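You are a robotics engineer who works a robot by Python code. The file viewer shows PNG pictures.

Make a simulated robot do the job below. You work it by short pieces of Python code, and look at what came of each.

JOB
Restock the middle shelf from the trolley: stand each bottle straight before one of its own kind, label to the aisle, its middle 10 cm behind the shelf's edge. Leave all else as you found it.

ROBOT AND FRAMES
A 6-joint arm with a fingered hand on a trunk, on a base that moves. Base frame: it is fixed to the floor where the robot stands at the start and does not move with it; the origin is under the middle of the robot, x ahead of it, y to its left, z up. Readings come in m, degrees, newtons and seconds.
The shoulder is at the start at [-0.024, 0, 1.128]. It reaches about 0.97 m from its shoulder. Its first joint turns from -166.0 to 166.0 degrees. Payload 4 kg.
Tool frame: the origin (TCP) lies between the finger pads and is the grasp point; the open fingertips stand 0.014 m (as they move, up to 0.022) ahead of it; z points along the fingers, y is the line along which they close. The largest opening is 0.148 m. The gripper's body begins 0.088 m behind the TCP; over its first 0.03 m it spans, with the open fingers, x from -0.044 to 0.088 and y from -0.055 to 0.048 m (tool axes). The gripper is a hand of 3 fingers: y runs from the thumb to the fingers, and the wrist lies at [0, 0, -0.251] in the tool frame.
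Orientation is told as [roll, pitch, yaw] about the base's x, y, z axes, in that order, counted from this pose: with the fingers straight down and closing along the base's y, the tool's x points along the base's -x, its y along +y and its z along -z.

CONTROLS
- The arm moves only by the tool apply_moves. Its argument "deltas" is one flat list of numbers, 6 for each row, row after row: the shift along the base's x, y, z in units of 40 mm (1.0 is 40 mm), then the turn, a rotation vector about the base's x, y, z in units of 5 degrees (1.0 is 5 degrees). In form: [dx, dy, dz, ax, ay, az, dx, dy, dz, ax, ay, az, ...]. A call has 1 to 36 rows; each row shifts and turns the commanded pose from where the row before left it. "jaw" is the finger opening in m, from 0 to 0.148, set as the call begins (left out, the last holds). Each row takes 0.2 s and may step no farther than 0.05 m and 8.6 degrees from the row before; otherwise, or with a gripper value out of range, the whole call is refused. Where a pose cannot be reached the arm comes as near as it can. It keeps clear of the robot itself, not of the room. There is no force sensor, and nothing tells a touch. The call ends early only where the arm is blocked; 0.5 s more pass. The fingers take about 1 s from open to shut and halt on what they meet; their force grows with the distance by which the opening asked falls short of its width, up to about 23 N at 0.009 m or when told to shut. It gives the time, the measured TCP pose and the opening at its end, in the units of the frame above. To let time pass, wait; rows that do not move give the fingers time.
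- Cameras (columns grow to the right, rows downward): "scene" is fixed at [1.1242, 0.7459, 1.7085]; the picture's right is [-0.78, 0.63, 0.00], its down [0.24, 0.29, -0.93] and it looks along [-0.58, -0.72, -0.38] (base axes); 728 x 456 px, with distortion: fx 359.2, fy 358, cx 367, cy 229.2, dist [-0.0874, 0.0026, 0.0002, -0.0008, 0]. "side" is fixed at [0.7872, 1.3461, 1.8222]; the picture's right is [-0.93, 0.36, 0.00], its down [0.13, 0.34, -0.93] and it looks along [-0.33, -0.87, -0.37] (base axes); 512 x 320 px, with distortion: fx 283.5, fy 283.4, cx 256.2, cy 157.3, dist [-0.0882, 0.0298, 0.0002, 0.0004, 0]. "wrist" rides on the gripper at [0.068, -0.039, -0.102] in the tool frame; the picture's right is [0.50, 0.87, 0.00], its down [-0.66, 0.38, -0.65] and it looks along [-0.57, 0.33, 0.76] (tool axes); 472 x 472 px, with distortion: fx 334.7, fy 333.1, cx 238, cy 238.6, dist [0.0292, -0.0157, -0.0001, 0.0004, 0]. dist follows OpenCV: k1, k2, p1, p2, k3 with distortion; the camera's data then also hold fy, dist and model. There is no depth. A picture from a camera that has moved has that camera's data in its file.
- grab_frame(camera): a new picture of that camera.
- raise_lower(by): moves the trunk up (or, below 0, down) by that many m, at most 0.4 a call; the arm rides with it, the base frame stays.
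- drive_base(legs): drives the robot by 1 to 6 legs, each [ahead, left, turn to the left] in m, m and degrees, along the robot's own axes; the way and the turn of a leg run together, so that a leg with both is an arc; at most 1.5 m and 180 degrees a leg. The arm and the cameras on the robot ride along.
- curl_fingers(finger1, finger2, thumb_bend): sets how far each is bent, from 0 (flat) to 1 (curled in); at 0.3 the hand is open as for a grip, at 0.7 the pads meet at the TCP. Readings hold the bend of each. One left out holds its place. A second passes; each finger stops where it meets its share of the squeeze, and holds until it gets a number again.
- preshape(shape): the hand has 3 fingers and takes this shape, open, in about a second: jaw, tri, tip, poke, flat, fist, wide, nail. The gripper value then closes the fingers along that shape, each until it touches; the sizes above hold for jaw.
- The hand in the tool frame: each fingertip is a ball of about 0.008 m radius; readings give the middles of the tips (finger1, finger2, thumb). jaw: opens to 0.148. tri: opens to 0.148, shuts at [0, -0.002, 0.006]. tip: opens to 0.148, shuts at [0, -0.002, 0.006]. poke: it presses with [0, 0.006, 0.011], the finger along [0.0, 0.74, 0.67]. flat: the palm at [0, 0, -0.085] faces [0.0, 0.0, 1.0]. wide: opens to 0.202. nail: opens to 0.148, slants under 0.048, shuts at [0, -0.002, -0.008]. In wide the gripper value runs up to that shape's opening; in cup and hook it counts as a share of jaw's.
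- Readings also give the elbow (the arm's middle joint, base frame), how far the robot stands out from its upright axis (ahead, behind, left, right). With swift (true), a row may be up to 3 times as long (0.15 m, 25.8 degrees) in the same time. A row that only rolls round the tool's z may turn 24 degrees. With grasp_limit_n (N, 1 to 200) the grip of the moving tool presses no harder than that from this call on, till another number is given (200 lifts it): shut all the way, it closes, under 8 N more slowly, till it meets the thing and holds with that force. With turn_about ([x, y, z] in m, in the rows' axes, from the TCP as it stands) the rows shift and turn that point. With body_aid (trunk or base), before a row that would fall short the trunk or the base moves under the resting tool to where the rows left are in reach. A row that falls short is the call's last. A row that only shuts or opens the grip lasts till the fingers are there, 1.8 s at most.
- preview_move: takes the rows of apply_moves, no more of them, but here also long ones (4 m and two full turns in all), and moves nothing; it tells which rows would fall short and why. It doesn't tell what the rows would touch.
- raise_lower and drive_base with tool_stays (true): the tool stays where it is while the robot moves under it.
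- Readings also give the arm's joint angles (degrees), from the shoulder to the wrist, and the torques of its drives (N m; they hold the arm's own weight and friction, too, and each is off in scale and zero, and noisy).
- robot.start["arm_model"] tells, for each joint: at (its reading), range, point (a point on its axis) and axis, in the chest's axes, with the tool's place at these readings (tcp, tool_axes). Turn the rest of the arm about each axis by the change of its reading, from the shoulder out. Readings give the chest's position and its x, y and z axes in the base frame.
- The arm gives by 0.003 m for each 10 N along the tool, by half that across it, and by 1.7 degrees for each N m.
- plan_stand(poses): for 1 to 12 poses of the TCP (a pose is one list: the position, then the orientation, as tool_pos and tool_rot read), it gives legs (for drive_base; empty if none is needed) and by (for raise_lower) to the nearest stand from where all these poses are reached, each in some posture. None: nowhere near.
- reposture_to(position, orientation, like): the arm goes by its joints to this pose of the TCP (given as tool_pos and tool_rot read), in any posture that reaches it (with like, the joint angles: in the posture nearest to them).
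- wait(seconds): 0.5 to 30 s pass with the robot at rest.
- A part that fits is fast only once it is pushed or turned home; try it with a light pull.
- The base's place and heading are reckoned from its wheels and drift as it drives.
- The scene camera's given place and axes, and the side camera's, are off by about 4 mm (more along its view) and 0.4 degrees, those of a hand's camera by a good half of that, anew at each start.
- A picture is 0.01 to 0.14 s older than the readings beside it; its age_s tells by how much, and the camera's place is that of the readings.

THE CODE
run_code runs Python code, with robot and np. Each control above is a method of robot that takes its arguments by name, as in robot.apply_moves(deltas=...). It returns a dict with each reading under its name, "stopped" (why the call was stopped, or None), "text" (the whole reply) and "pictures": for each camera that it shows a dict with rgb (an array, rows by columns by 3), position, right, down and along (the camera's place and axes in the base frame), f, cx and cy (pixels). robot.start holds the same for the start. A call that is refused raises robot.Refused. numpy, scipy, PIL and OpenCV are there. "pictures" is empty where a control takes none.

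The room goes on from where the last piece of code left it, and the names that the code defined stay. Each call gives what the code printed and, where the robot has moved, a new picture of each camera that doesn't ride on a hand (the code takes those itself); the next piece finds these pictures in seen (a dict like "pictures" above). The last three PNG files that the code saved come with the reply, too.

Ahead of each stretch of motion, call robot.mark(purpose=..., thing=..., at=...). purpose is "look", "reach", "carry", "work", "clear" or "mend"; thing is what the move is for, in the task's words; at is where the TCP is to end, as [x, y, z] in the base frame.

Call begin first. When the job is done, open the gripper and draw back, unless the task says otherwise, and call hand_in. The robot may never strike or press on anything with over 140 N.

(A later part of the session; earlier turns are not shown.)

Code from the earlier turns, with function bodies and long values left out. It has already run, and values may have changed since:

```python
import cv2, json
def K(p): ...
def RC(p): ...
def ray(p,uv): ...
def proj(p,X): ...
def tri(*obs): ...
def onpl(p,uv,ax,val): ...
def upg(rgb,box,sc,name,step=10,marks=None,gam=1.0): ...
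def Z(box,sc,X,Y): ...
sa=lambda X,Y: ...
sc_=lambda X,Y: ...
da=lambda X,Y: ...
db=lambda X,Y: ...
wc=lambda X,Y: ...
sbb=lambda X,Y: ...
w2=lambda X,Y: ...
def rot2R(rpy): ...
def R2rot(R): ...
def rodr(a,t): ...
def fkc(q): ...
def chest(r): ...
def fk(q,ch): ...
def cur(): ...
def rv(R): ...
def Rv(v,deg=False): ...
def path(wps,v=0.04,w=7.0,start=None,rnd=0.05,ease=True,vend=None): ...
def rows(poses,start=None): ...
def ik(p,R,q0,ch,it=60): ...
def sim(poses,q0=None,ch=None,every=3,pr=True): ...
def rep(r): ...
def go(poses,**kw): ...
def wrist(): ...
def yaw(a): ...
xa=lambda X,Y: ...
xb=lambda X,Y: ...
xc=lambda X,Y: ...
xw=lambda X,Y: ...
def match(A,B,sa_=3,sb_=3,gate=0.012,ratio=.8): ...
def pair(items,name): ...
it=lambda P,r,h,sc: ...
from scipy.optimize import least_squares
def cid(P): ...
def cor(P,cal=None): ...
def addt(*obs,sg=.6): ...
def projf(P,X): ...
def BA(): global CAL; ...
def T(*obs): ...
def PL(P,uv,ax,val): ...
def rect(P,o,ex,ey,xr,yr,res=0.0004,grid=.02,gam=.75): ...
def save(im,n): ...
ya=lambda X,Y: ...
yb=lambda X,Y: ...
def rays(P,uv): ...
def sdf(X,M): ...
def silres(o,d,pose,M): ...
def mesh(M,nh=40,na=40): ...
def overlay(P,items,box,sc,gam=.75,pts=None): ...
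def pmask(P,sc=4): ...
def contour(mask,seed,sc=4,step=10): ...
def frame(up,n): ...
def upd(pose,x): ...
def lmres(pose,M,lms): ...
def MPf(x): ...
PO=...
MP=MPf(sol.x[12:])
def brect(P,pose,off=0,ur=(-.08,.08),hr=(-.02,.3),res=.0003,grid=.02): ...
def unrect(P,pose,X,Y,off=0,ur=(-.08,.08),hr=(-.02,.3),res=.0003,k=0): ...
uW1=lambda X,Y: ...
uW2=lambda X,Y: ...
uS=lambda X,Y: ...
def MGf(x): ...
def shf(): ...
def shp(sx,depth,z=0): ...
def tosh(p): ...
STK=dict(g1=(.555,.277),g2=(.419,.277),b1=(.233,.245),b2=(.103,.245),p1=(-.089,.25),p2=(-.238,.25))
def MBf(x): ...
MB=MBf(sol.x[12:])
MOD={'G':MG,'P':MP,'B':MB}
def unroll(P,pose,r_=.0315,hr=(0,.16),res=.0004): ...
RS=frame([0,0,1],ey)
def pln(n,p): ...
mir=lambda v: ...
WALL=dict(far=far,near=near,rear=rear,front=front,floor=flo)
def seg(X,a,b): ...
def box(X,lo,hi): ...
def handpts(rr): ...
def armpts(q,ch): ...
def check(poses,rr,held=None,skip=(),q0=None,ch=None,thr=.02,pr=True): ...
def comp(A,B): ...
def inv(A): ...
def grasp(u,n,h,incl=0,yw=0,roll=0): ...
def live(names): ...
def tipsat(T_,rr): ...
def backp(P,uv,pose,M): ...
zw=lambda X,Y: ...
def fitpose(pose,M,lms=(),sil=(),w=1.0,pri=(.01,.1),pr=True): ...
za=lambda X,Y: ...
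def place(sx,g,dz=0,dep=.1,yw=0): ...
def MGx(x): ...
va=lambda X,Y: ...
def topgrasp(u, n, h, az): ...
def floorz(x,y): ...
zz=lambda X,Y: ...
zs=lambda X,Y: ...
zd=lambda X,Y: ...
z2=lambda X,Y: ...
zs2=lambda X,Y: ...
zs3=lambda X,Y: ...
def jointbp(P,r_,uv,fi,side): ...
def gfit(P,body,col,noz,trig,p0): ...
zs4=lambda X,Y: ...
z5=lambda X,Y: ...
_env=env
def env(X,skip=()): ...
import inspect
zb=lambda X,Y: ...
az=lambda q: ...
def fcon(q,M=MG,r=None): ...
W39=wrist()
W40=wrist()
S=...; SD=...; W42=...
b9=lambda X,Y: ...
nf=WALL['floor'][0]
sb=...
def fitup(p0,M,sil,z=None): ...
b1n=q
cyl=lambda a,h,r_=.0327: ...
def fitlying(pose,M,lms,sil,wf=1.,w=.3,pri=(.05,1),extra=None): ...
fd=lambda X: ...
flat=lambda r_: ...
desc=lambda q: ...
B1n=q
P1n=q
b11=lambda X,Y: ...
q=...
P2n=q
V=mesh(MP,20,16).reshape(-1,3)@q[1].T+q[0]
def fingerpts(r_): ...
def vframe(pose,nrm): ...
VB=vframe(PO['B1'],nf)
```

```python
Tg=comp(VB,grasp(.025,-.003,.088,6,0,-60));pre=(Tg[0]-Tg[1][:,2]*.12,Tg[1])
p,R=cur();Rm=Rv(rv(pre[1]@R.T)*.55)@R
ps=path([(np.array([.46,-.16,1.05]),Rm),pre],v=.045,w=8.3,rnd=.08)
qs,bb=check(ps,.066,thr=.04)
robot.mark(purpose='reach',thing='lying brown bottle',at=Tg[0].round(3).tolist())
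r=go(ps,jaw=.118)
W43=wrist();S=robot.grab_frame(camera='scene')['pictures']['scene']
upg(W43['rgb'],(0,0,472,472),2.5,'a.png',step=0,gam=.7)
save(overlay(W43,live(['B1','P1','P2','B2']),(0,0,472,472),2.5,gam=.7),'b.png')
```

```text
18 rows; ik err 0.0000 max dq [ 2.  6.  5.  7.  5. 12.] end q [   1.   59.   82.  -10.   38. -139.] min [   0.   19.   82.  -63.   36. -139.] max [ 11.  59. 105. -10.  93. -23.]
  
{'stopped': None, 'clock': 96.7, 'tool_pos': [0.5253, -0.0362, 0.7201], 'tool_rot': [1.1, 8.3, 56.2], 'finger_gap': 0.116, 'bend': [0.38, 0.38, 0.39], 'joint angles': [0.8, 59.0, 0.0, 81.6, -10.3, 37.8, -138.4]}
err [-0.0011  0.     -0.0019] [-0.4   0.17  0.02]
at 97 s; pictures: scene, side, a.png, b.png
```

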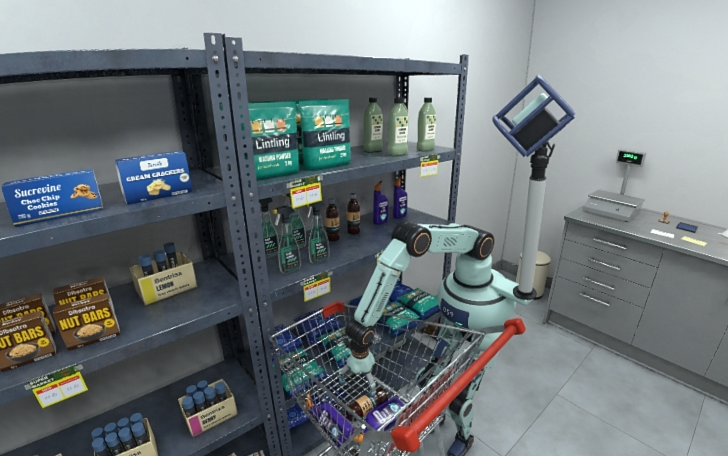

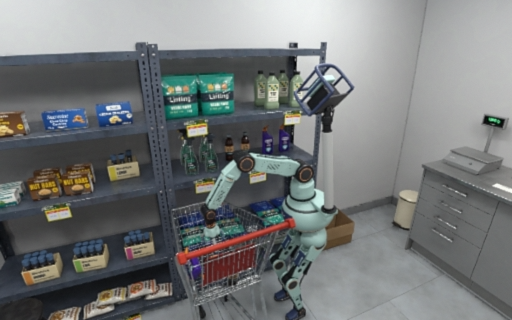

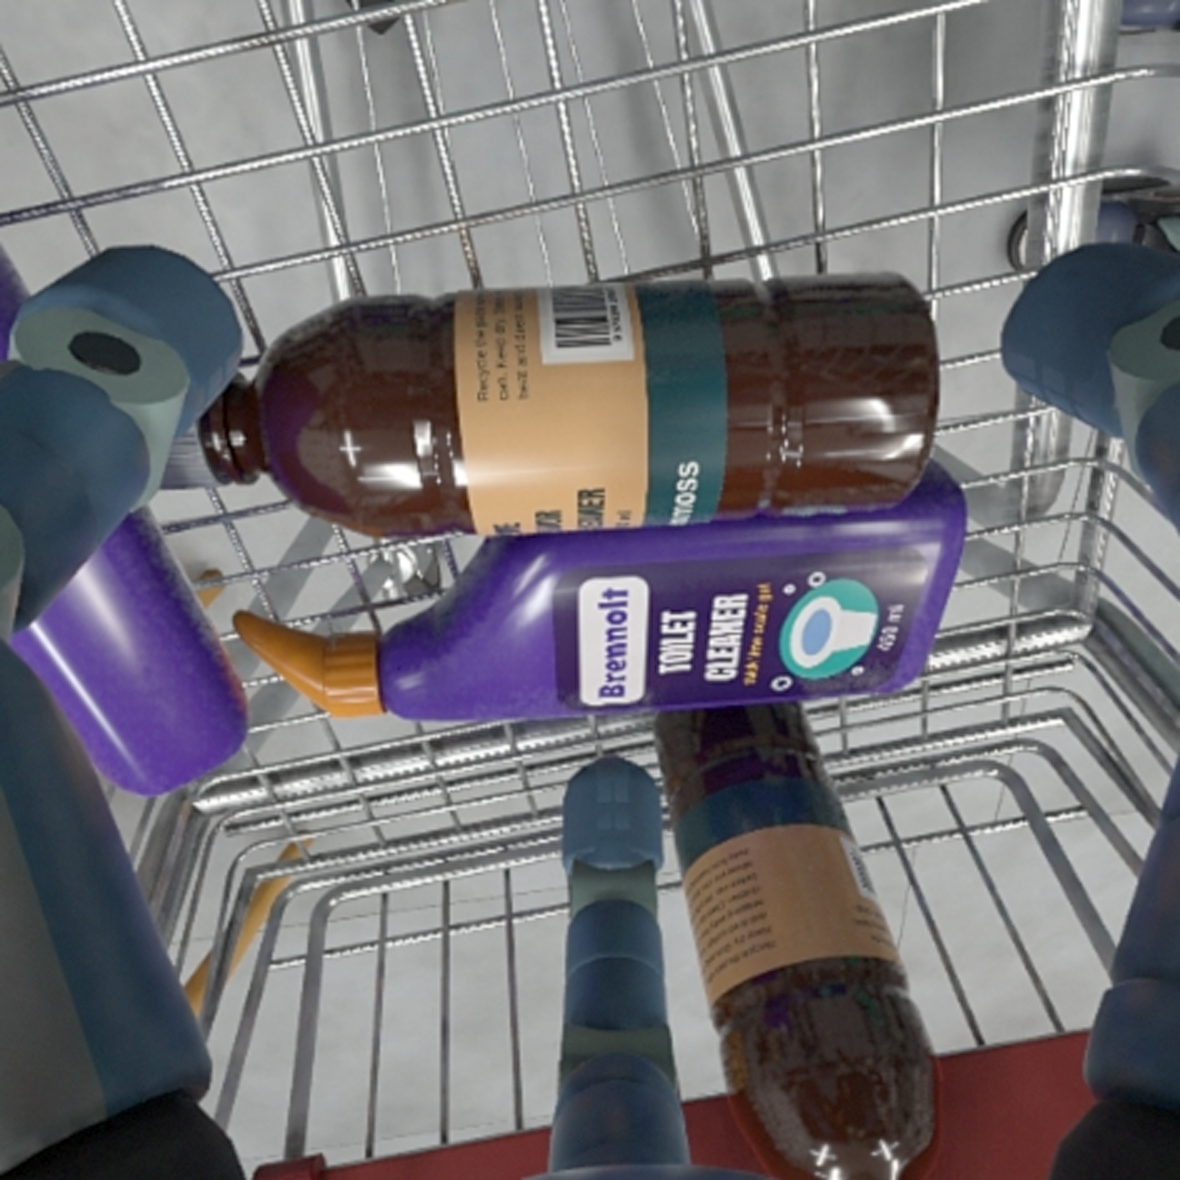

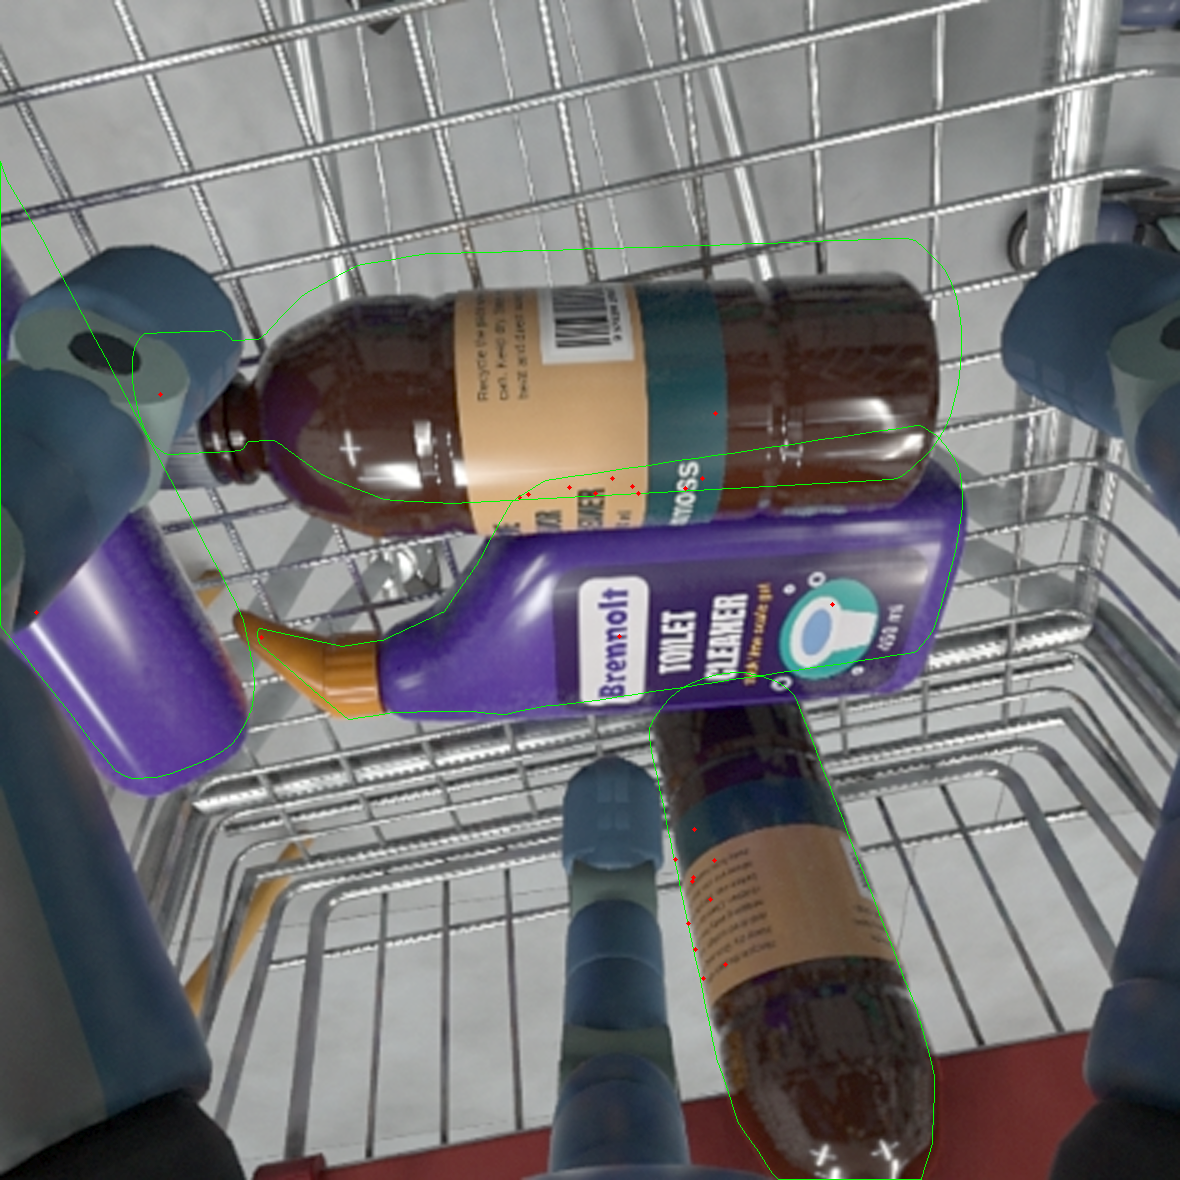

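```python
sB=[zw(*p) for p in [(262,375),(290,330),(350,298),(420,295),(500,289),(620,283),(720,279),(820,273),(890,273),(925,300),(939,380),(925,470),(890,507),(800,514),(700,523),(560,534),(470,536),(380,535),(320,517),(280,490),(170,489),(205,489)]]
q=(PO['B1'][0]+[0,.012,0],Rv([-15,0,0],True)@PO['B1'][1])
q=fitlying(q,MB,[('floor',S,b9(690,315)),('s',W43,zw(688,470))],[(W43,sB,1.),(S,[b9(*p) for p in [(535,305),(590,265),(680,222),(740,188),(810,152),(852,172),(882,240),(660,420)]],.3)],w=.4,wf=.3,extra=flat(.0327));desc(q);PO['B1']=q
sP=[zw(*p) for p in [(962,490),(966,530),(948,600),(920,675),(880,693),(800,699),(650,711),(520,721),(420,720),(345,717),(320,705),(270,665),(250,612),(300,628),(345,635),(400,622),(445,592),(480,548)]]
q=fitlying(PO['P1'],MP,[('logo',S,b9(940,340)),('name',S,b9(800,420)),('tip',S,b9(572,622)),('logo',W43,zw(829,629)),('name',W43,zw(614,640)),('tip',W43,zw(238,617))],[(W43,sP,1.),(S,[b9(*p) for p in [(680,450),(720,375),(800,320),(940,242),(1020,295),(870,550),(950,490)]],.3)],w=.5,wf=.3,extra=lambda q,V:[fd(q[0]+q[1][:,2]*.01)-.0235,fd(q[0]+q[1][:,2]*.12)-.0235]);desc(q);PO['P1']=q
print(fd(PO['B1'][0]),fd(PO['P1'][0]))
save(overlay(W43,live(['B1','P1']),(0,80,472,330),2.5,gam=.7),'a.png')
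save(np.vstack([unroll(W43,PO['B1'],.0327),unroll(W43,PO['B2'],.0327)]),'b.png')
```

```text
rms 0.72
base [ 0.4333 -0.0102  0.6046] up [ 0.998 -0.06   0.033] u [-0.066 -0.741  0.668] n [0.016 0.669 0.743]
rms 1.38
base [0.4103 0.0635 0.594 ] up [ 0.999 -0.031 -0.023] u [-0.029 -0.997  0.074] n [0.025 0.073 0.997]
0.03439578495429846 0.032248575305917515
at 97 s; pictures: a.png, b.png
```

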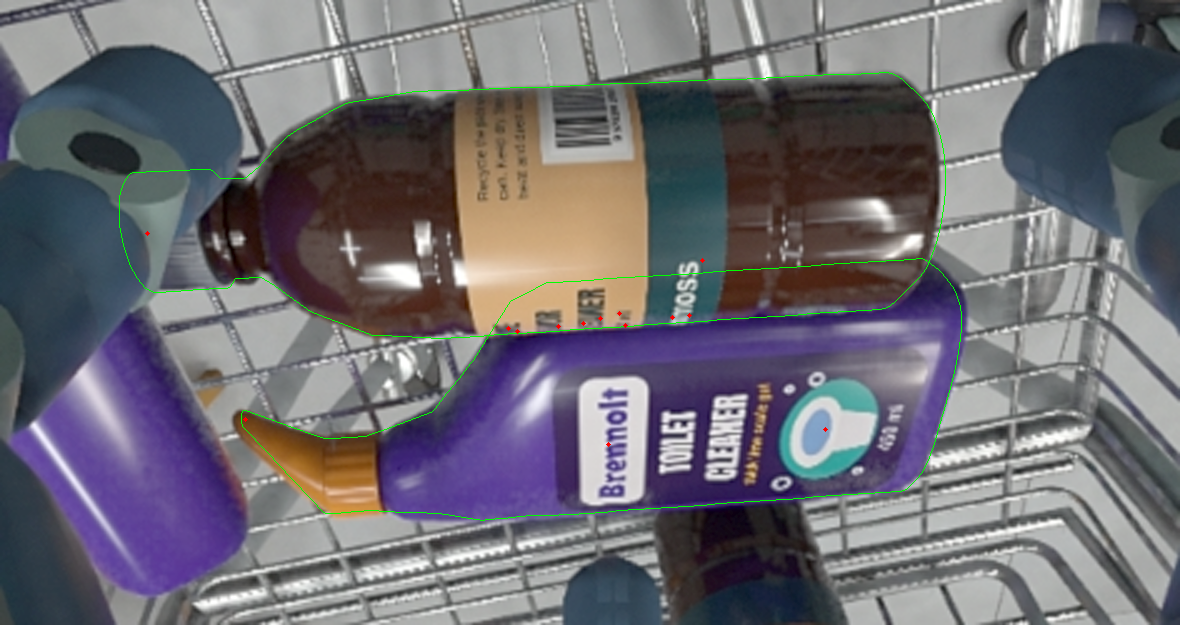

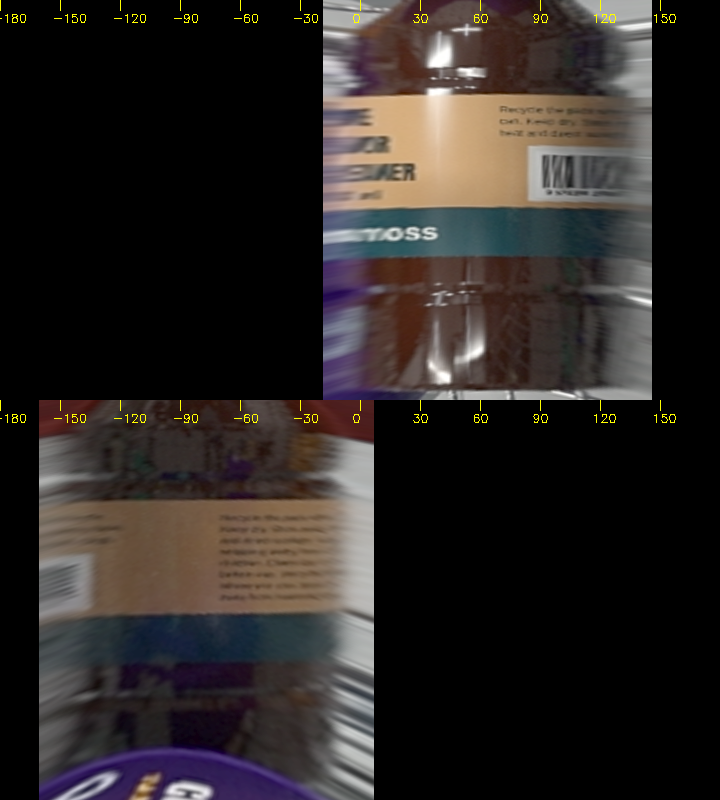

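```python
PO['B2']=(PO['B2'][0],PO['B2'][1]@Rv([0,0,85.5],True));desc(PO['B2'])
s2=[zw(*p) for p in [(5,255),(22,285),(150,515),(190,585),(225,650),(247,710),(235,755),(165,793),(125,788),(100,762)]]
q=fitlying(PO['P2'],MP,[('logo',S,b9(405,560)),('name',S,b9(305,425)),('tip',S,b9(168,213)),('tip',SD,b11(188,240)),('logo',SD,b11(232,485))],[(W43,s2,1.),(S,[b9(*p) for p in [(290,305),(345,297),(450,400),(575,520),(450,700),(300,520),(195,370),(150,320)]],.4),(SD,[b11(*p) for p in [(310,390),(335,480),(275,600)]],.2)],w=.4,extra=lambda q,V:[fd(V).min()*.5]);desc(q);PO['P2']=q
V=mesh(MP,20,16).reshape(-1,3)@q[1].T+q[0];print('wall',((V-WALL['far'][1])@WALL['far'][0]).min(),'floor',fd(V).min(),'minx',V[V[:,0].argmin()],'top',V[V[:,2].argmax()])
VB=vframe(PO['B1'],nf)
for h in (.08,.09,.1,.11,.115,.12,.125,.13):
    an=np.radians(np.arange(60,-30,-2.));rb=np.interp(h,MB['h'],MB['a'])+.008
    X=np.c_[-rb*np.cos(an),-rb*np.sin(an),0*an+h]@VB[1].T+VB[0]
    d=env(X)['P1']-.008
    print(h,X[0,0].round(3),'first touch at',np.degrees(an[np.argmax(d<0)]).round(0) if (d<0).any() else None,'max overlap',d.min().round(4))
save(overlay(W43,live(['P2','B2']),(0,80,472,472),2.0,gam=.7),'a.png')
# top view sketch
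im=np.full((900,1100,3),255,np.uint8);tp=lambda X:np.c_[(X[:,0]-.3)*2400,(.22-X[:,1])*2400].astype(np.int32)
for k,c in(('B1',(150,80,0)),('P1',(120,0,200)),('P2',(120,0,200)),('B2',(150,80,0))):
    V=mesh(MOD[k[0]])@PO[k][1].T+PO[k][0]
    for ring in V: cv2.polylines(im,[tp(ring)],True,c,1)
save(im,'b.png')
```

```text
base [0.472  0.1483 0.5604] up [-0.027  0.171  0.985] u [-0.997  0.073 -0.04 ] n [ 0.078  0.983 -0.169]
rms 1.08
base [0.6637 0.0645 0.6129] up [ 0.039 -0.992  0.123] u [-0.503  0.087  0.86 ] n [0.863 0.095 0.496]
wall 0.003187030639887094 floor 0.006190415549209533 minx [0.6307 0.0618 0.6344] top [ 0.6586 -0.0567  0.6701]
0.08 0.513 first touch at 22.0 max overlap -0.0154
0.09 0.523 first touch at 20.0 max overlap -0.015
0.1 0.533 first touch at 20.0 max overlap -0.0146
0.11 0.543 first touch at 16.0 max overlap -0.0096
0.115 0.548 first touch at 10.0 max overlap -0.0046
0.12 0.553 first touch at None max overlap 0.0033
0.125 0.558 first touch at None max overlap 0.0111
0.13 0.563 first touch at None max overlap 0.0185
at 97 s; pictures: a.png, b.png
```

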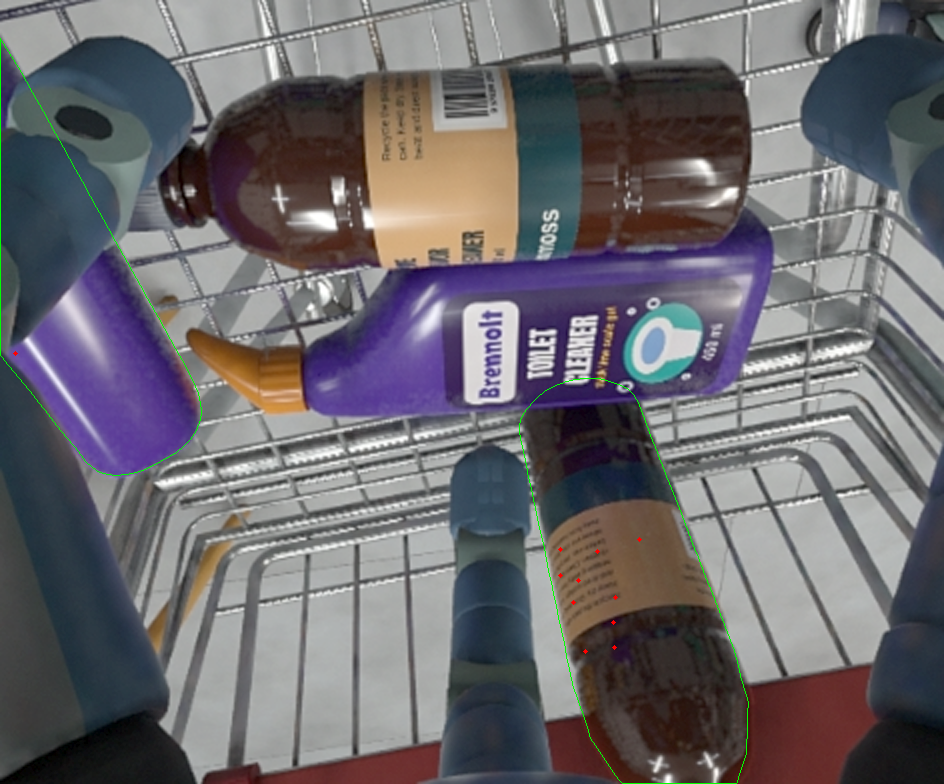

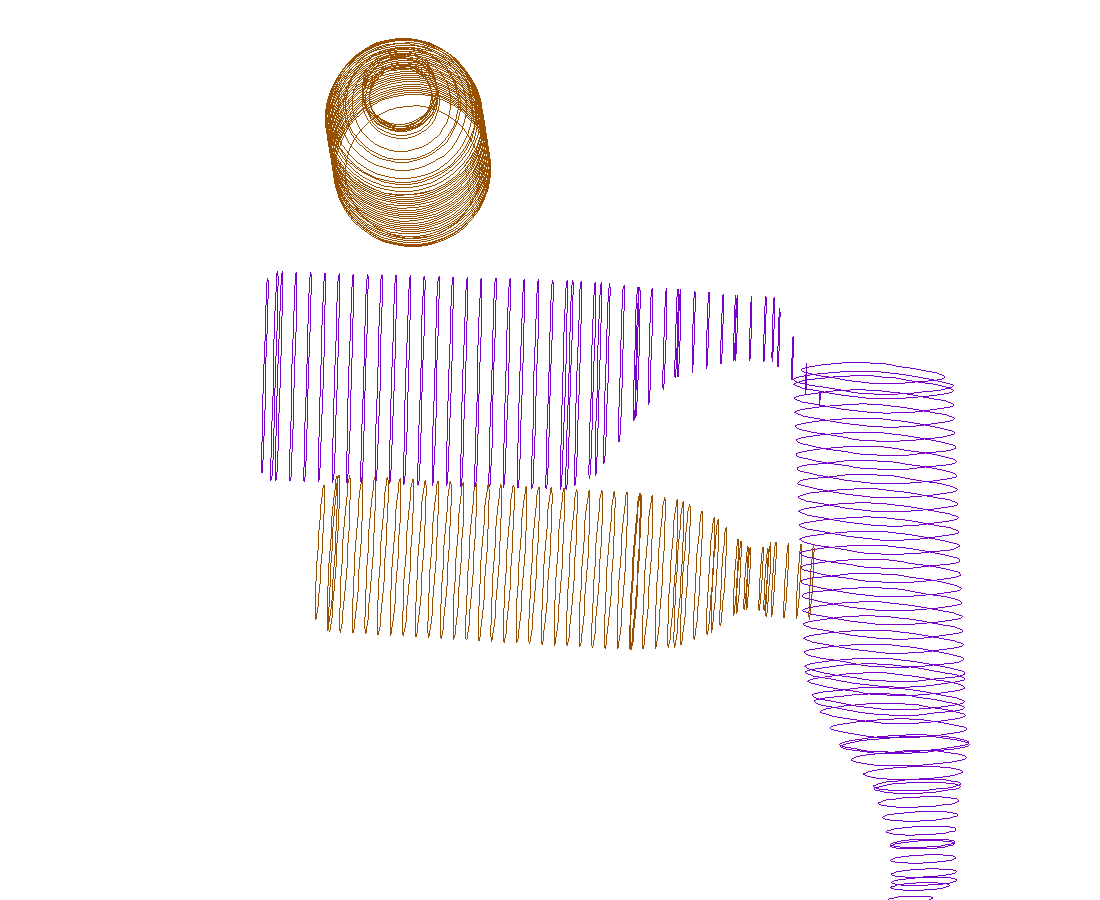

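```python
def gB(h,n=-.006,c=.0193,yw=-8,incl=6):
    p_,R_=grasp(c,n,h,incl,0,-60);Q=Rv([0,0,yw],True);return comp(VB,(Q@p_,Q@R_))
A_=gB(.131,.05,.017);B_=gB(.129,-.005,.018);C_=gB(.097,-.006,.020)
ps=path([A_,B_],v=.02,rnd=.01,vend=2)+path([C_],start=B_,v=.009)
qs,bb=check(ps,.062,thr=.015)
for i,x in enumerate(ps):print(i,x[0].round(3),{(str(k[0]),k[1]):round(float(v[0]),4) for k,v in check([x],.062,thr=.008,pr=False)[1].items()})
print(C_[0],R2rot(C_[1]))
```

```text
14 rows; ik err 0.0001 max dq [1. 3. 5. 3. 2. 3.] end q [  -2.   76.   68.  -24.   37. -123.] min [  -3.   61.   58.  -24.   37. -137.] max [   0.   79.   80.  -12.   43. -123.]
  f1-P1 -19mm@13; f1-B1 2mm@13; f1-floor 6mm@13; f0-B1 7mm@6; f2-P2 10mm@7; f2-floor 14mm@13; f2-B1 14mm@13
0 [ 0.53  -0.035  0.713] {}
1 [ 0.538 -0.031  0.7  ] {}
2 [ 0.548 -0.028  0.684] {}
3 [ 0.557 -0.024  0.669] {}
4 [ 0.562 -0.025  0.652] {}
5 [ 0.561 -0.029  0.635] {('f1', 'B1'): 0.0053}
6 [ 0.561 -0.034  0.617] {('f0', 'B1'): 0.0072, ('f1', 'B1'): 0.0026}
7 [ 0.561 -0.037  0.608] {('f1', 'floor'): 0.0072, ('f0', 'B1'): 0.0077, ('f1', 'B1'): 0.0039}
8 [ 0.558 -0.037  0.608] {('f1', 'floor'): 0.0071, ('f1', 'P1'): 0.0066, ('f0', 'B1'): 0.0079, ('f1', 'B1'): 0.0037}
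9 [ 0.551 -0.037  0.608] {('f1', 'floor'): 0.0069, ('f1', 'P1'): -0.0028, ('f1', 'B1'): 0.0034}
10 [ 0.544 -0.037  0.608] {('f1', 'floor'): 0.0066, ('f1', 'P1'): -0.0124, ('f1', 'B1'): 0.003}
11 [ 0.537 -0.037  0.607] {('f1', 'floor'): 0.0064, ('f1', 'P1'): -0.0165, ('f1', 'B1'): 0.0027}
12 [ 0.532 -0.037  0.607] {('f1', 'floor'): 0.0062, ('f1', 'P1'): -0.019, ('f1', 'B1'): 0.0024}
13 [ 0.529 -0.037  0.607] {('f1', 'floor'): 0.0061, ('f1', 'P1'): -0.0193, ('f1', 'B1'): 0.0023}
[ 0.5288 -0.0368  0.6068] [-3.742  14.3047 55.1069]
at 97 s; pictures: none, as the robot has not moved
```

```python
robot.mark(purpose='reach',thing='lying brown bottle',at=C_[0].round(3).tolist())
r=go(path([A_,B_],v=.02,rnd=.01,vend=3),jaw=.108);print(r['joint torques'],r['fingertips'])
W44=wrist()
save(overlay(W44,live(['B1','P1','P2']),(0,0,472,472),2.5,gam=.7),'a.png')
```

```text
{'stopped': None, 'clock': 98.7, 'tool_pos': [0.5623, -0.0369, 0.6088], 'tool_rot': [-3.7, 14.0, 54.9], 'finger_gap': 0.107, 'bend': [0.41, 0.41, 0.41], 'joint angles': [-1.9, 79.0, 0.0, 58.2, -20.3, 42.6, -127.6]}
err [ 0.0015 -0.0003  0.0004] [ 0.27 -0.14 -0.22]
[-0.68, -23.44, -0.45, -3.79, -0.11, 0.32, 0.03] [[0.0532, 0.0316, 0.0062], [-0.0539, 0.03, 0.0061], [0.0001, -0.0622, 0.0063]]
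at 99 s; pictures: scene, side, a.png
```

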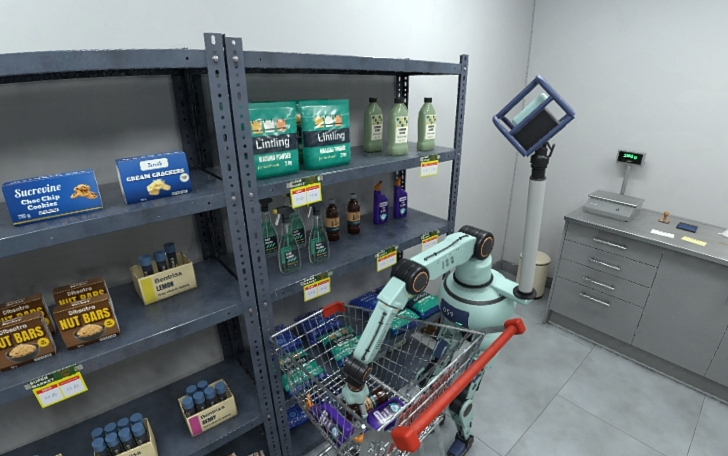

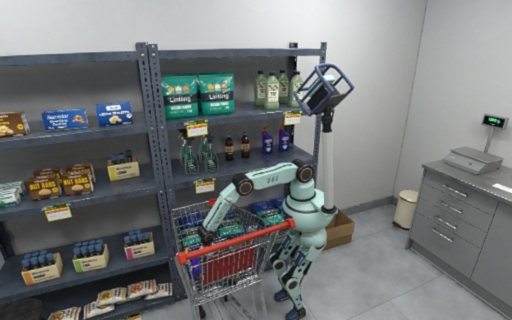

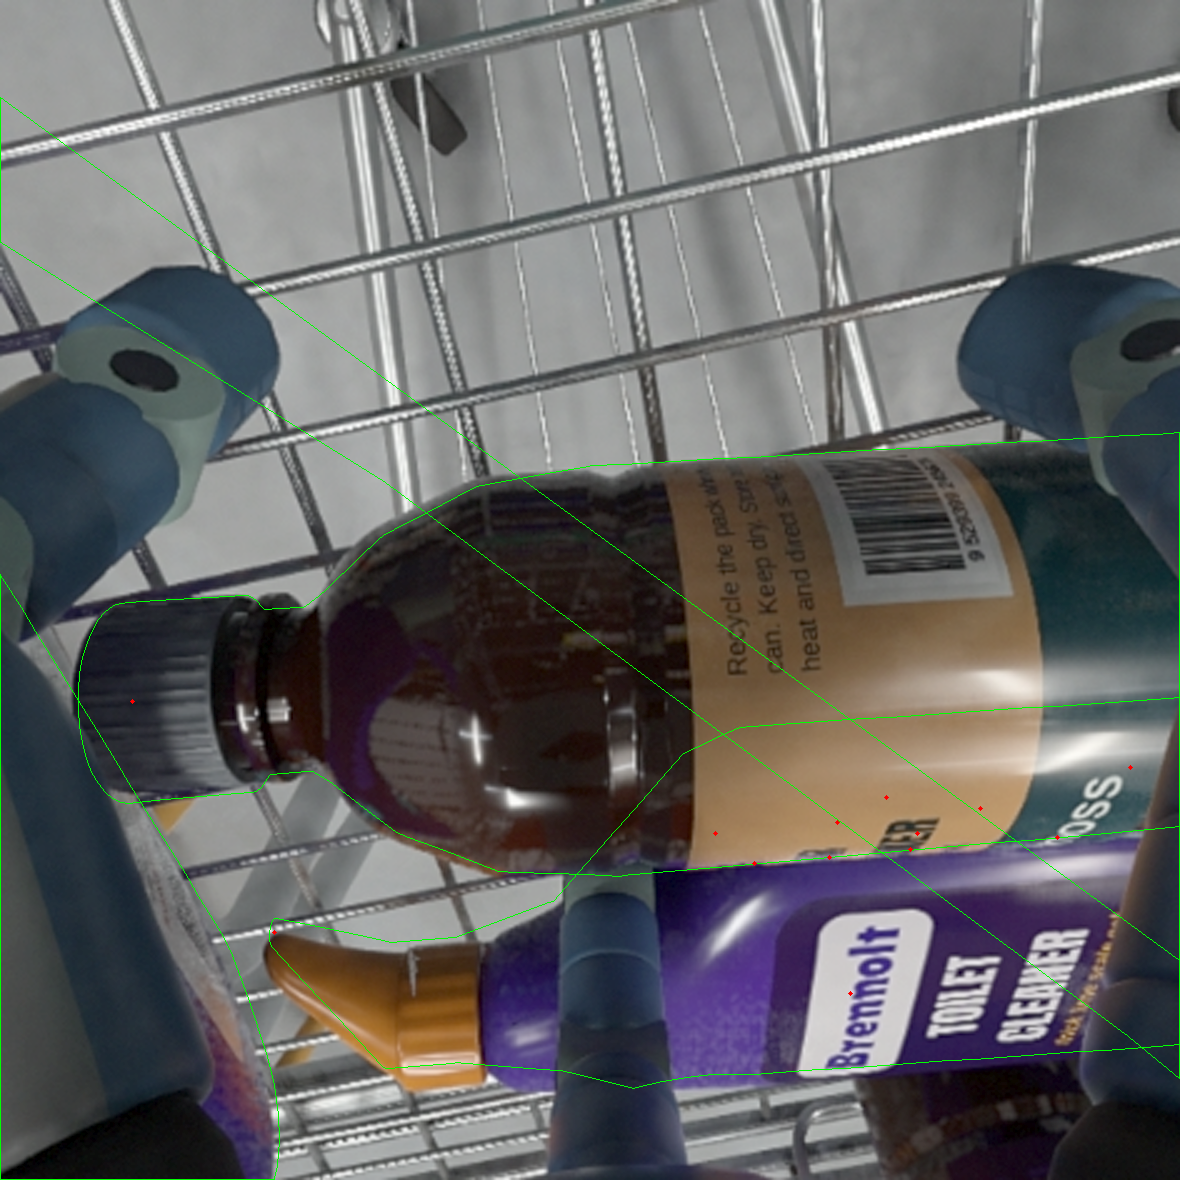

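```python
r=go(path([C_],v=.009));print(r['joint torques'],r['fingertips'])
W45=wrist()
save(overlay(W45,live(['B1','P1']),(0,0,472,472),2.5,gam=.7),'a.png')
S=robot.grab_frame(camera='scene')['pictures']['scene'];save(overlay(S,live(['B1','P1','P2']),(290,370,420,456),8),'b.png')
```

```text
{'stopped': None, 'clock': 100.4, 'tool_pos': [0.5295, -0.0368, 0.6076], 'tool_rot': [-3.8, 14.3, 55.1], 'finger_gap': 0.1072, 'bend': [0.41, 0.41, 0.41], 'joint angles': [-2.3, 75.6, 0.0, 68.5, -24.0, 36.6, -123.1]}
err [0.0007 0.     0.0008] [-0.03 -0.05  0.01]
[-1.13, -22.75, -0.38, -3.6, -0.03, 0.56, -0.02] [[0.0532, 0.0316, 0.0062], [-0.0529, 0.0308, 0.0061], [0.0001, -0.0622, 0.0063]]
at 100 s; pictures: scene, side, a.png, b.png
```

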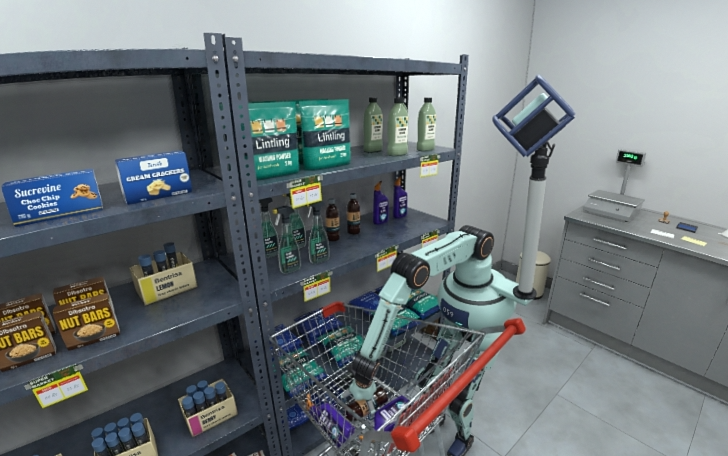

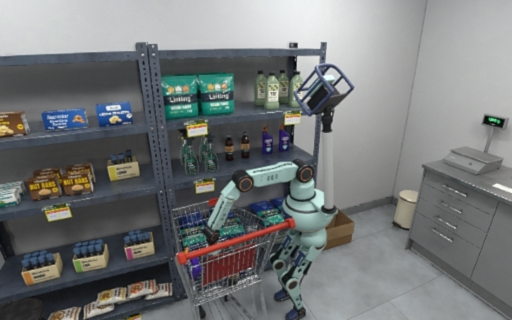

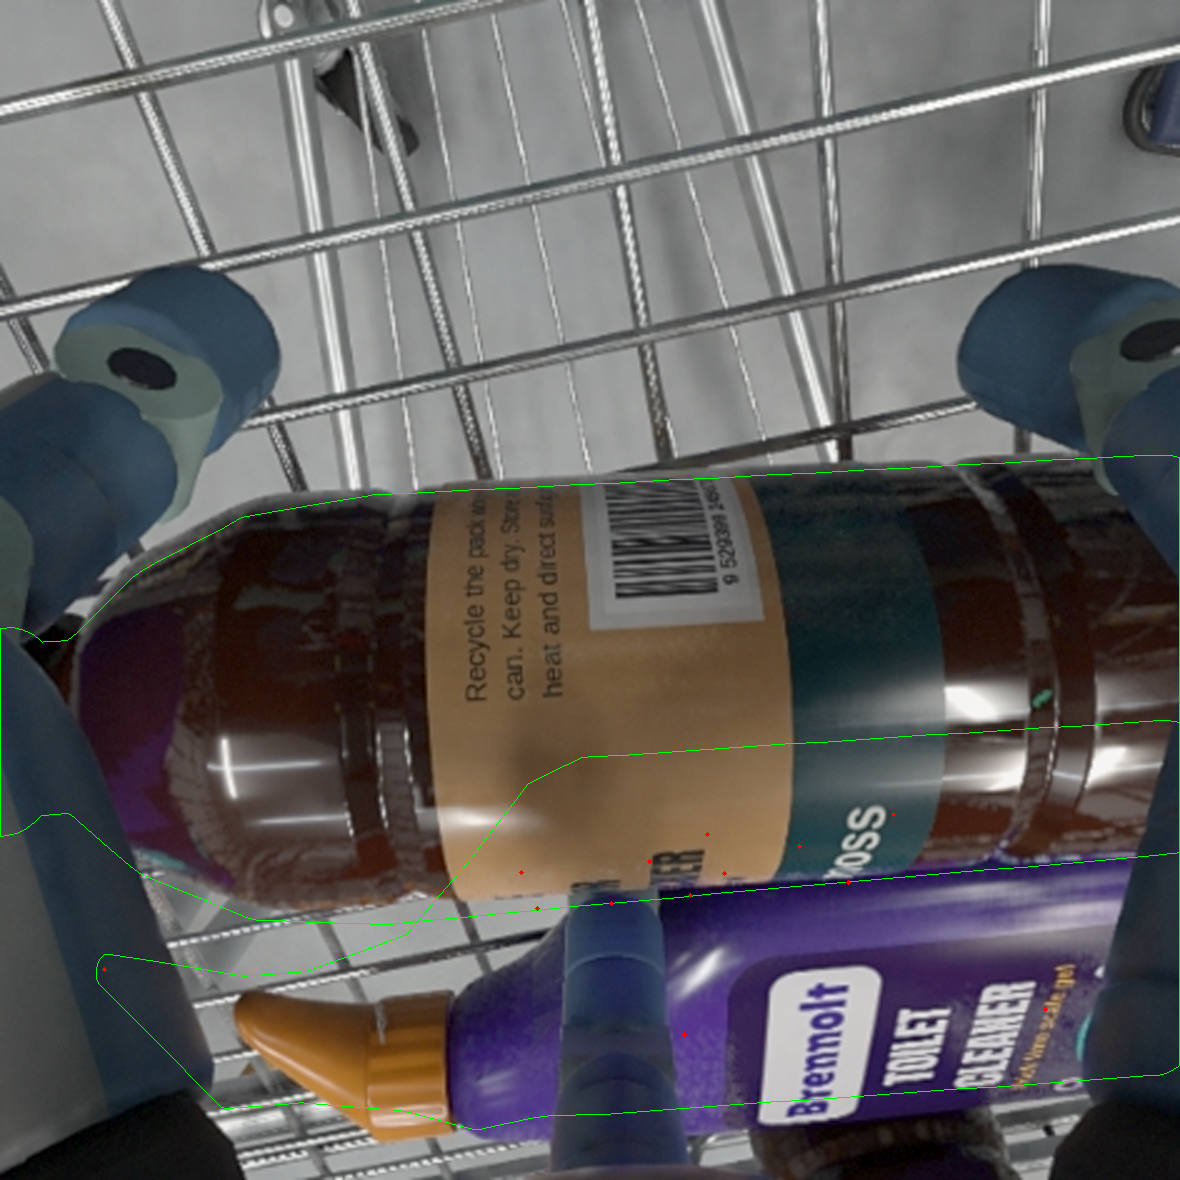

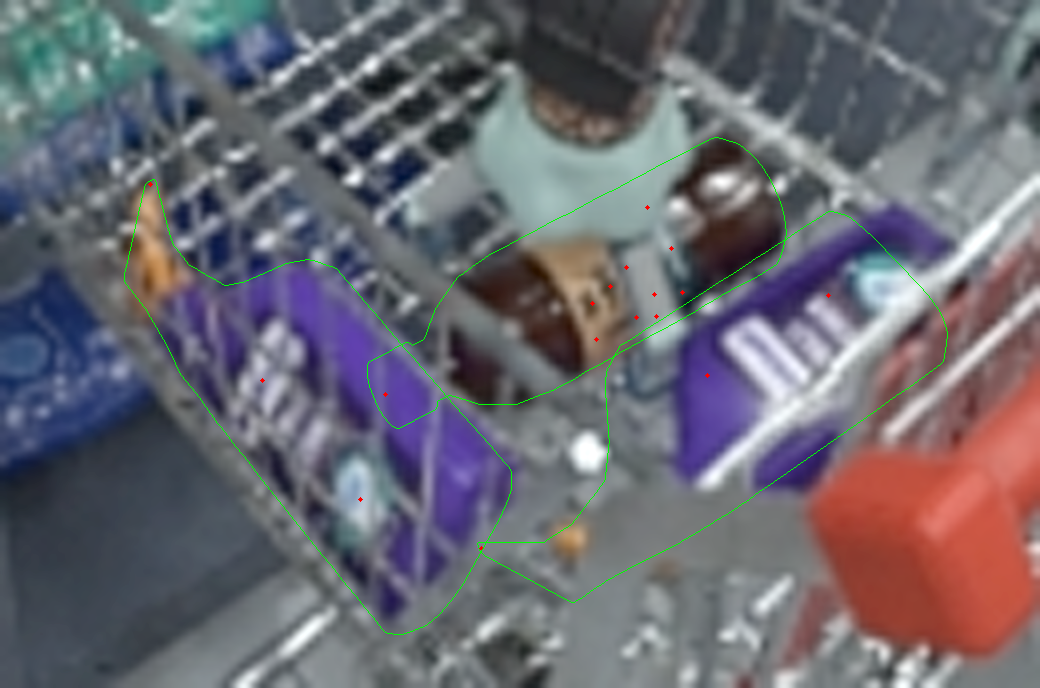

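```python
r=rep(robot.curl_fingers(finger1=.63,finger2=.53,thumb_bend=.60));print(r['fingertips'],r['joint torques'])
W46=wrist()
save(overlay(W46,live(['B1']),(0,0,472,472),2.5,gam=.7),'a.png');fcon(PO['B1'],MB)
```

```text
{'stopped': None, 'clock': 101.7, 'tool_pos': [0.5284, -0.0366, 0.6058], 'tool_rot': [-3.9, 14.6, 55.5], 'finger_gap': 0.0197, 'bend': [0.62, 0.43, 0.63], 'joint angles': [-2.3, 75.8, 0.0, 68.3, -24.4, 36.7, -122.9]}
[[0.0189, 0.0105, 0.0055], [-0.0493, 0.0321, 0.0075], [-0.0003, -0.0177, 0.0038]] [-1.39, -25.13, -0.41, -4.65, -0.07, 0.26, 0.09]
f0 [ 0.042  0.024 -0.054] [ 0.063 -0.025  0.06 ] 0.0255
f0 [ 0.046  0.026 -0.046] [ 0.061 -0.017  0.056] 0.0217
f0 [ 0.04   0.023 -0.035] [ 0.053 -0.009  0.06 ] 0.0121
f0 [ 0.035  0.02  -0.025] [ 0.045 -0.     0.065] 0.0034
f0 [ 0.03   0.017 -0.014] [0.037 0.008 0.069] -0.0036
f0 [ 0.024  0.014 -0.003] [0.029 0.016 0.073] -0.008
f0 [0.019 0.011 0.007] [0.021 0.025 0.077] -0.0089
f1 [-0.04   0.023 -0.069] [ 0.005 -0.067  0.103] 0.0257
f1 [-0.046  0.026 -0.062] [-0.005 -0.063  0.102] 0.0219
f1 [-0.052  0.03  -0.054] [-0.014 -0.06   0.102] 0.0197
f1 [-0.058  0.033 -0.046] [-0.024 -0.056  0.101] 0.0193
f1 [-0.057  0.033 -0.035] [-0.028 -0.046  0.1  ] 0.0123
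f1 [-0.056  0.032 -0.025] [-0.032 -0.036  0.099] 0.0066
f1 [-0.055  0.032 -0.014] [-0.036 -0.026  0.098] 0.0028
f1 [-0.053  0.031 -0.003] [-0.039 -0.016  0.096] 0.0001
f1 [-0.051  0.029  0.007] [-0.041 -0.006  0.095] 0.0
f2 [ 0.    -0.039 -0.069] [ 0.061 -0.034  0.138] 0.0292
f2 [ 0.    -0.043 -0.062] [ 0.059 -0.026  0.14 ] 0.024
f2 [ 0.    -0.047 -0.054] [ 0.057 -0.018  0.142] 0.0195
f2 [ 0.    -0.05  -0.046] [ 0.055 -0.01   0.145] 0.0158
f2 [ 0.    -0.044 -0.035] [ 0.048 -0.003  0.138] 0.0067
f2 [ 0.    -0.037 -0.025] [0.04  0.005 0.131] -0.0013
f2 [ 0.    -0.031 -0.014] [0.033 0.012 0.124] -0.0069
f2 [ 0.    -0.024 -0.003] [0.025 0.02  0.118] -0.0098
f2 [ 0.    -0.018  0.007] [0.018 0.027 0.111] -0.0094
at 102 s; pictures: scene, side, a.png
```

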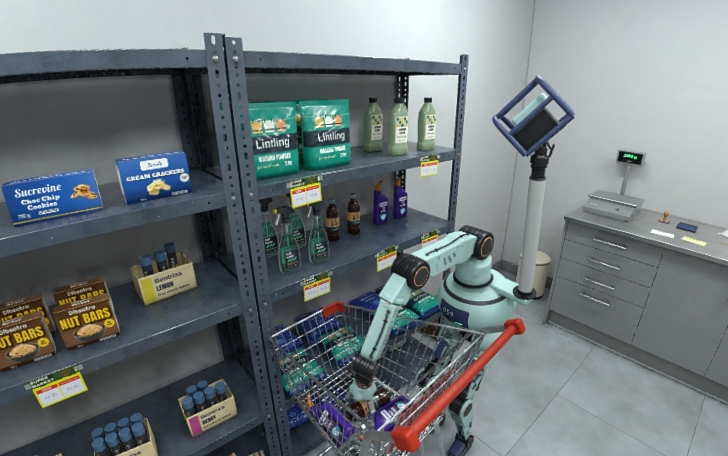

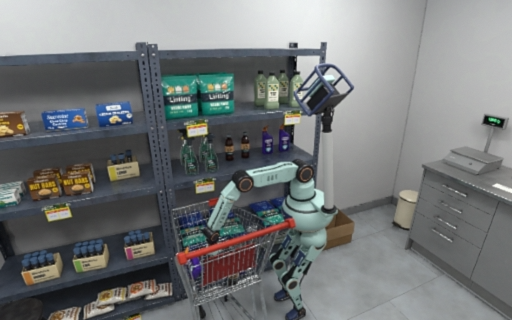

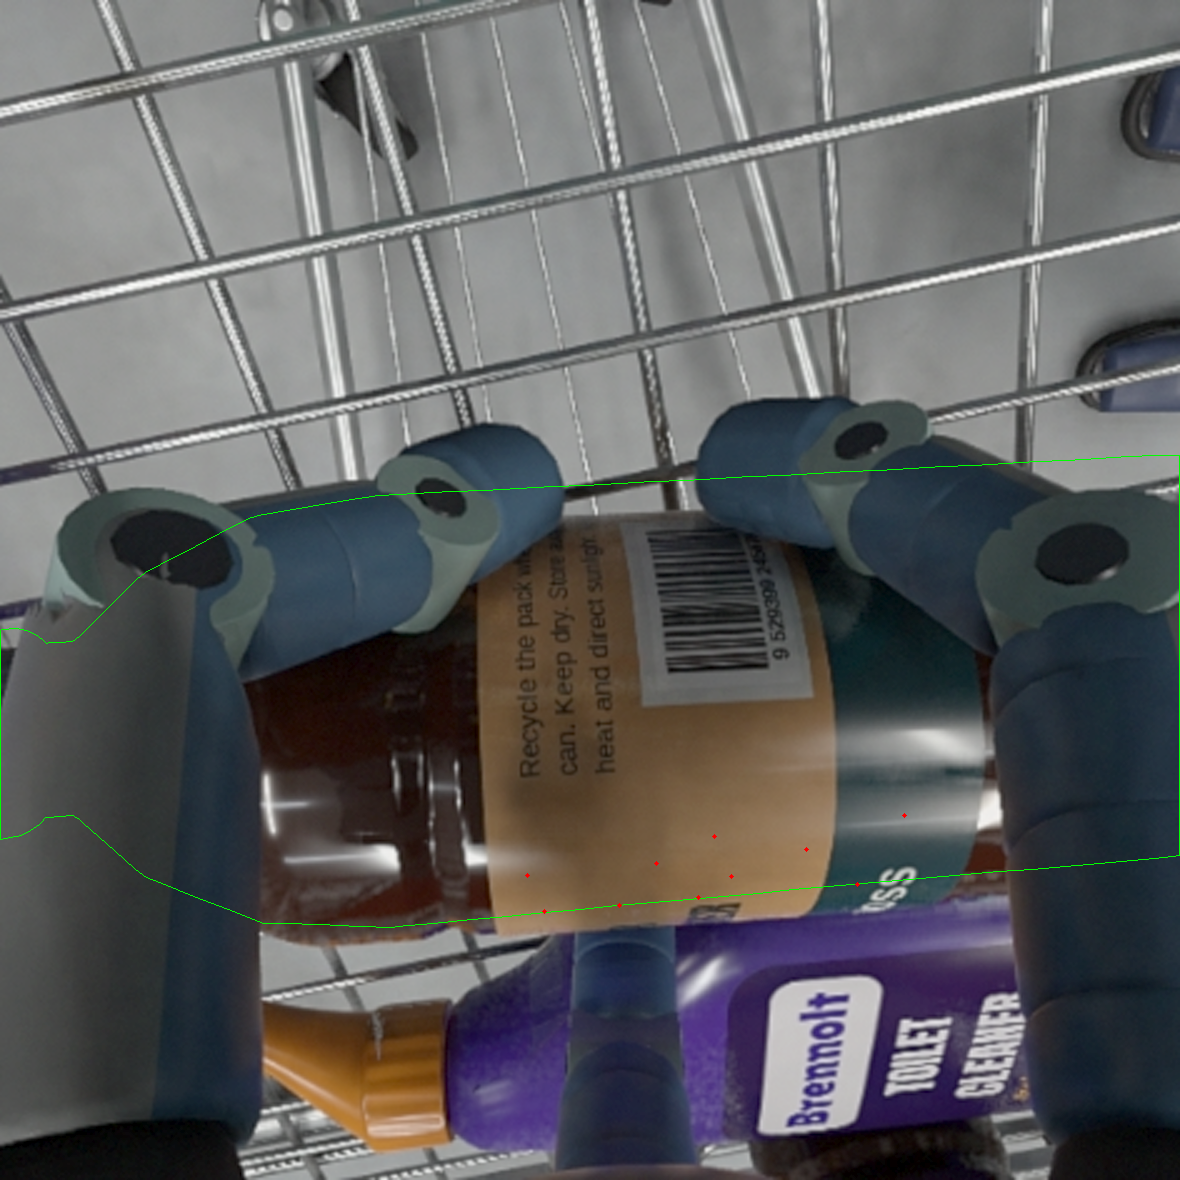

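```python
def lab(P,uv,pose,r_=.0327):
    O,d=ray(cor(P),uv);o=(O-pose[0])@pose[1];dd=d@pose[1];a=dd[:2]@dd[:2];b=o[:2]@dd[:2];c=o[:2]@o[:2]-r_**2;t=(-b-np.sqrt(b*b-a*c))/a;X=o+t*dd
    return X,np.degrees(np.arctan2(X[0],-X[1]))
# pin label marks from the two earlier pictures, where the pose was good
for nm,u44,u45 in(('bcT',(845,606),(590,630)),('bcB',(1013,597),(765,621)),('R',(735,674),(476,700)),('heat',(812,670),(553,696)),('s',(1104,785),(866,817))):
    X,a=lab(W44,zw(*u44),PO['B1']);X2,a2=lab(W45,zw(*u45),PO['B1']);print(nm,a.round(1),X[2].round(4),a2.round(1),X2[2].round(4))
    if nm!='s':MB['L'][nm]=cyl((a+a2)/2,(X[2]+X2[2])/2)
    else: MB['L']['s2']=cyl((a+a2)/2,(X[2]+X2[2])/2)
q=fitpose(PO['B1'],MB,lms=[('bcT',W46,zw(645,706)),('bcB',W46,zw(813,697)),('R',W46,zw(529,777)),('heat',W46,zw(605,773)),('s2',W46,zw(897,876))],sil=[(W46,[zw(*p) for p in [(575,515),(630,513),(690,513),(300,940),(380,942),(500,933),(700,926),(850,912),(950,903)]],1.)],pri=(.03,.5));desc(q)
pB=q;g=comp(inv(q),cur());print(inv(g));fcon(q,MB)
save(overlay(W46,[(q,MB)],(0,120,472,472),2.5,gam=.7),'a.png')
```

```text
bcT 83.5 0.1025 87.4 0.1017
bcB 82.9 0.0803 86.9 0.0796
R 70.0 0.1176 74.0 0.1161
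heat 69.6 0.1077 73.6 0.1068
s 33.7 0.0663 38.9 0.0672
shift [-0.0042  0.0083 -0.0013] turn [-7.9  0.2 -1.9] rms 0.23
base [ 0.429  -0.0019  0.6032] up [ 0.995 -0.087  0.039] u [-0.086 -0.64   0.764] n [0.042 0.764 0.644]
(array([0.0261, 0.102 , 0.0025]), array([[ 0.7499,  0.4695, -0.4661],
       [-0.331 , -0.3438, -0.8788],
       [-0.5728,  0.8133, -0.1024]]))
f0 [ 0.042  0.024 -0.054] [ 0.07  -0.012  0.067] 0.0292
f0 [ 0.046  0.026 -0.046] [ 0.067 -0.004  0.062] 0.0259
f0 [ 0.04   0.023 -0.035] [0.058 0.003 0.066] 0.0167
f0 [ 0.035  0.02  -0.025] [0.049 0.01  0.071] 0.0086
f0 [ 0.03   0.017 -0.014] [0.04  0.017 0.075] 0.0021
f0 [ 0.024  0.014 -0.003] [0.031 0.024 0.079] -0.0021
f0 [0.019 0.011 0.007] [0.022 0.032 0.083] -0.0032
f1 [-0.034  0.019 -0.077] [ 0.028 -0.065  0.109] 0.0287
f1 [-0.04   0.023 -0.069] [ 0.018 -0.062  0.107] 0.0231
f1 [-0.046  0.026 -0.062] [ 0.008 -0.06   0.106] 0.0187
f1 [-0.052  0.03  -0.054] [-0.002 -0.058  0.105] 0.0159
f1 [-0.058  0.033 -0.046] [-0.012 -0.055  0.104] 0.0149
f1 [-0.057  0.033 -0.035] [-0.018 -0.046  0.103] 0.0075
f1 [-0.056  0.032 -0.025] [-0.023 -0.037  0.102] 0.0015
f1 [-0.055  0.032 -0.014] [-0.028 -0.027  0.101] -0.0025
f1 [-0.053  0.031 -0.003] [-0.032 -0.017  0.1  ] -0.005
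f1 [-0.051  0.029  0.007] [-0.036 -0.008  0.099] -0.0046
f2 [ 0.    -0.043 -0.062] [ 0.065 -0.015  0.146] 0.0268
f2 [ 0.    -0.047 -0.054] [ 0.062 -0.007  0.148] 0.0226
f2 [ 0.    -0.05  -0.046] [0.059 0.001 0.151] 0.0195
f2 [ 0.    -0.044 -0.035] [0.05  0.007 0.144] 0.0106
f2 [ 0.    -0.037 -0.025] [0.042 0.013 0.137] 0.0031
f2 [ 0.    -0.031 -0.014] [0.034 0.02  0.13 ] -0.0025
f2 [ 0.    -0.024 -0.003] [0.026 0.026 0.124] -0.0051
f2 [ 0.    -0.018  0.007] [0.017 0.033 0.117] -0.0048
at 102 s; pictures: a.png
```

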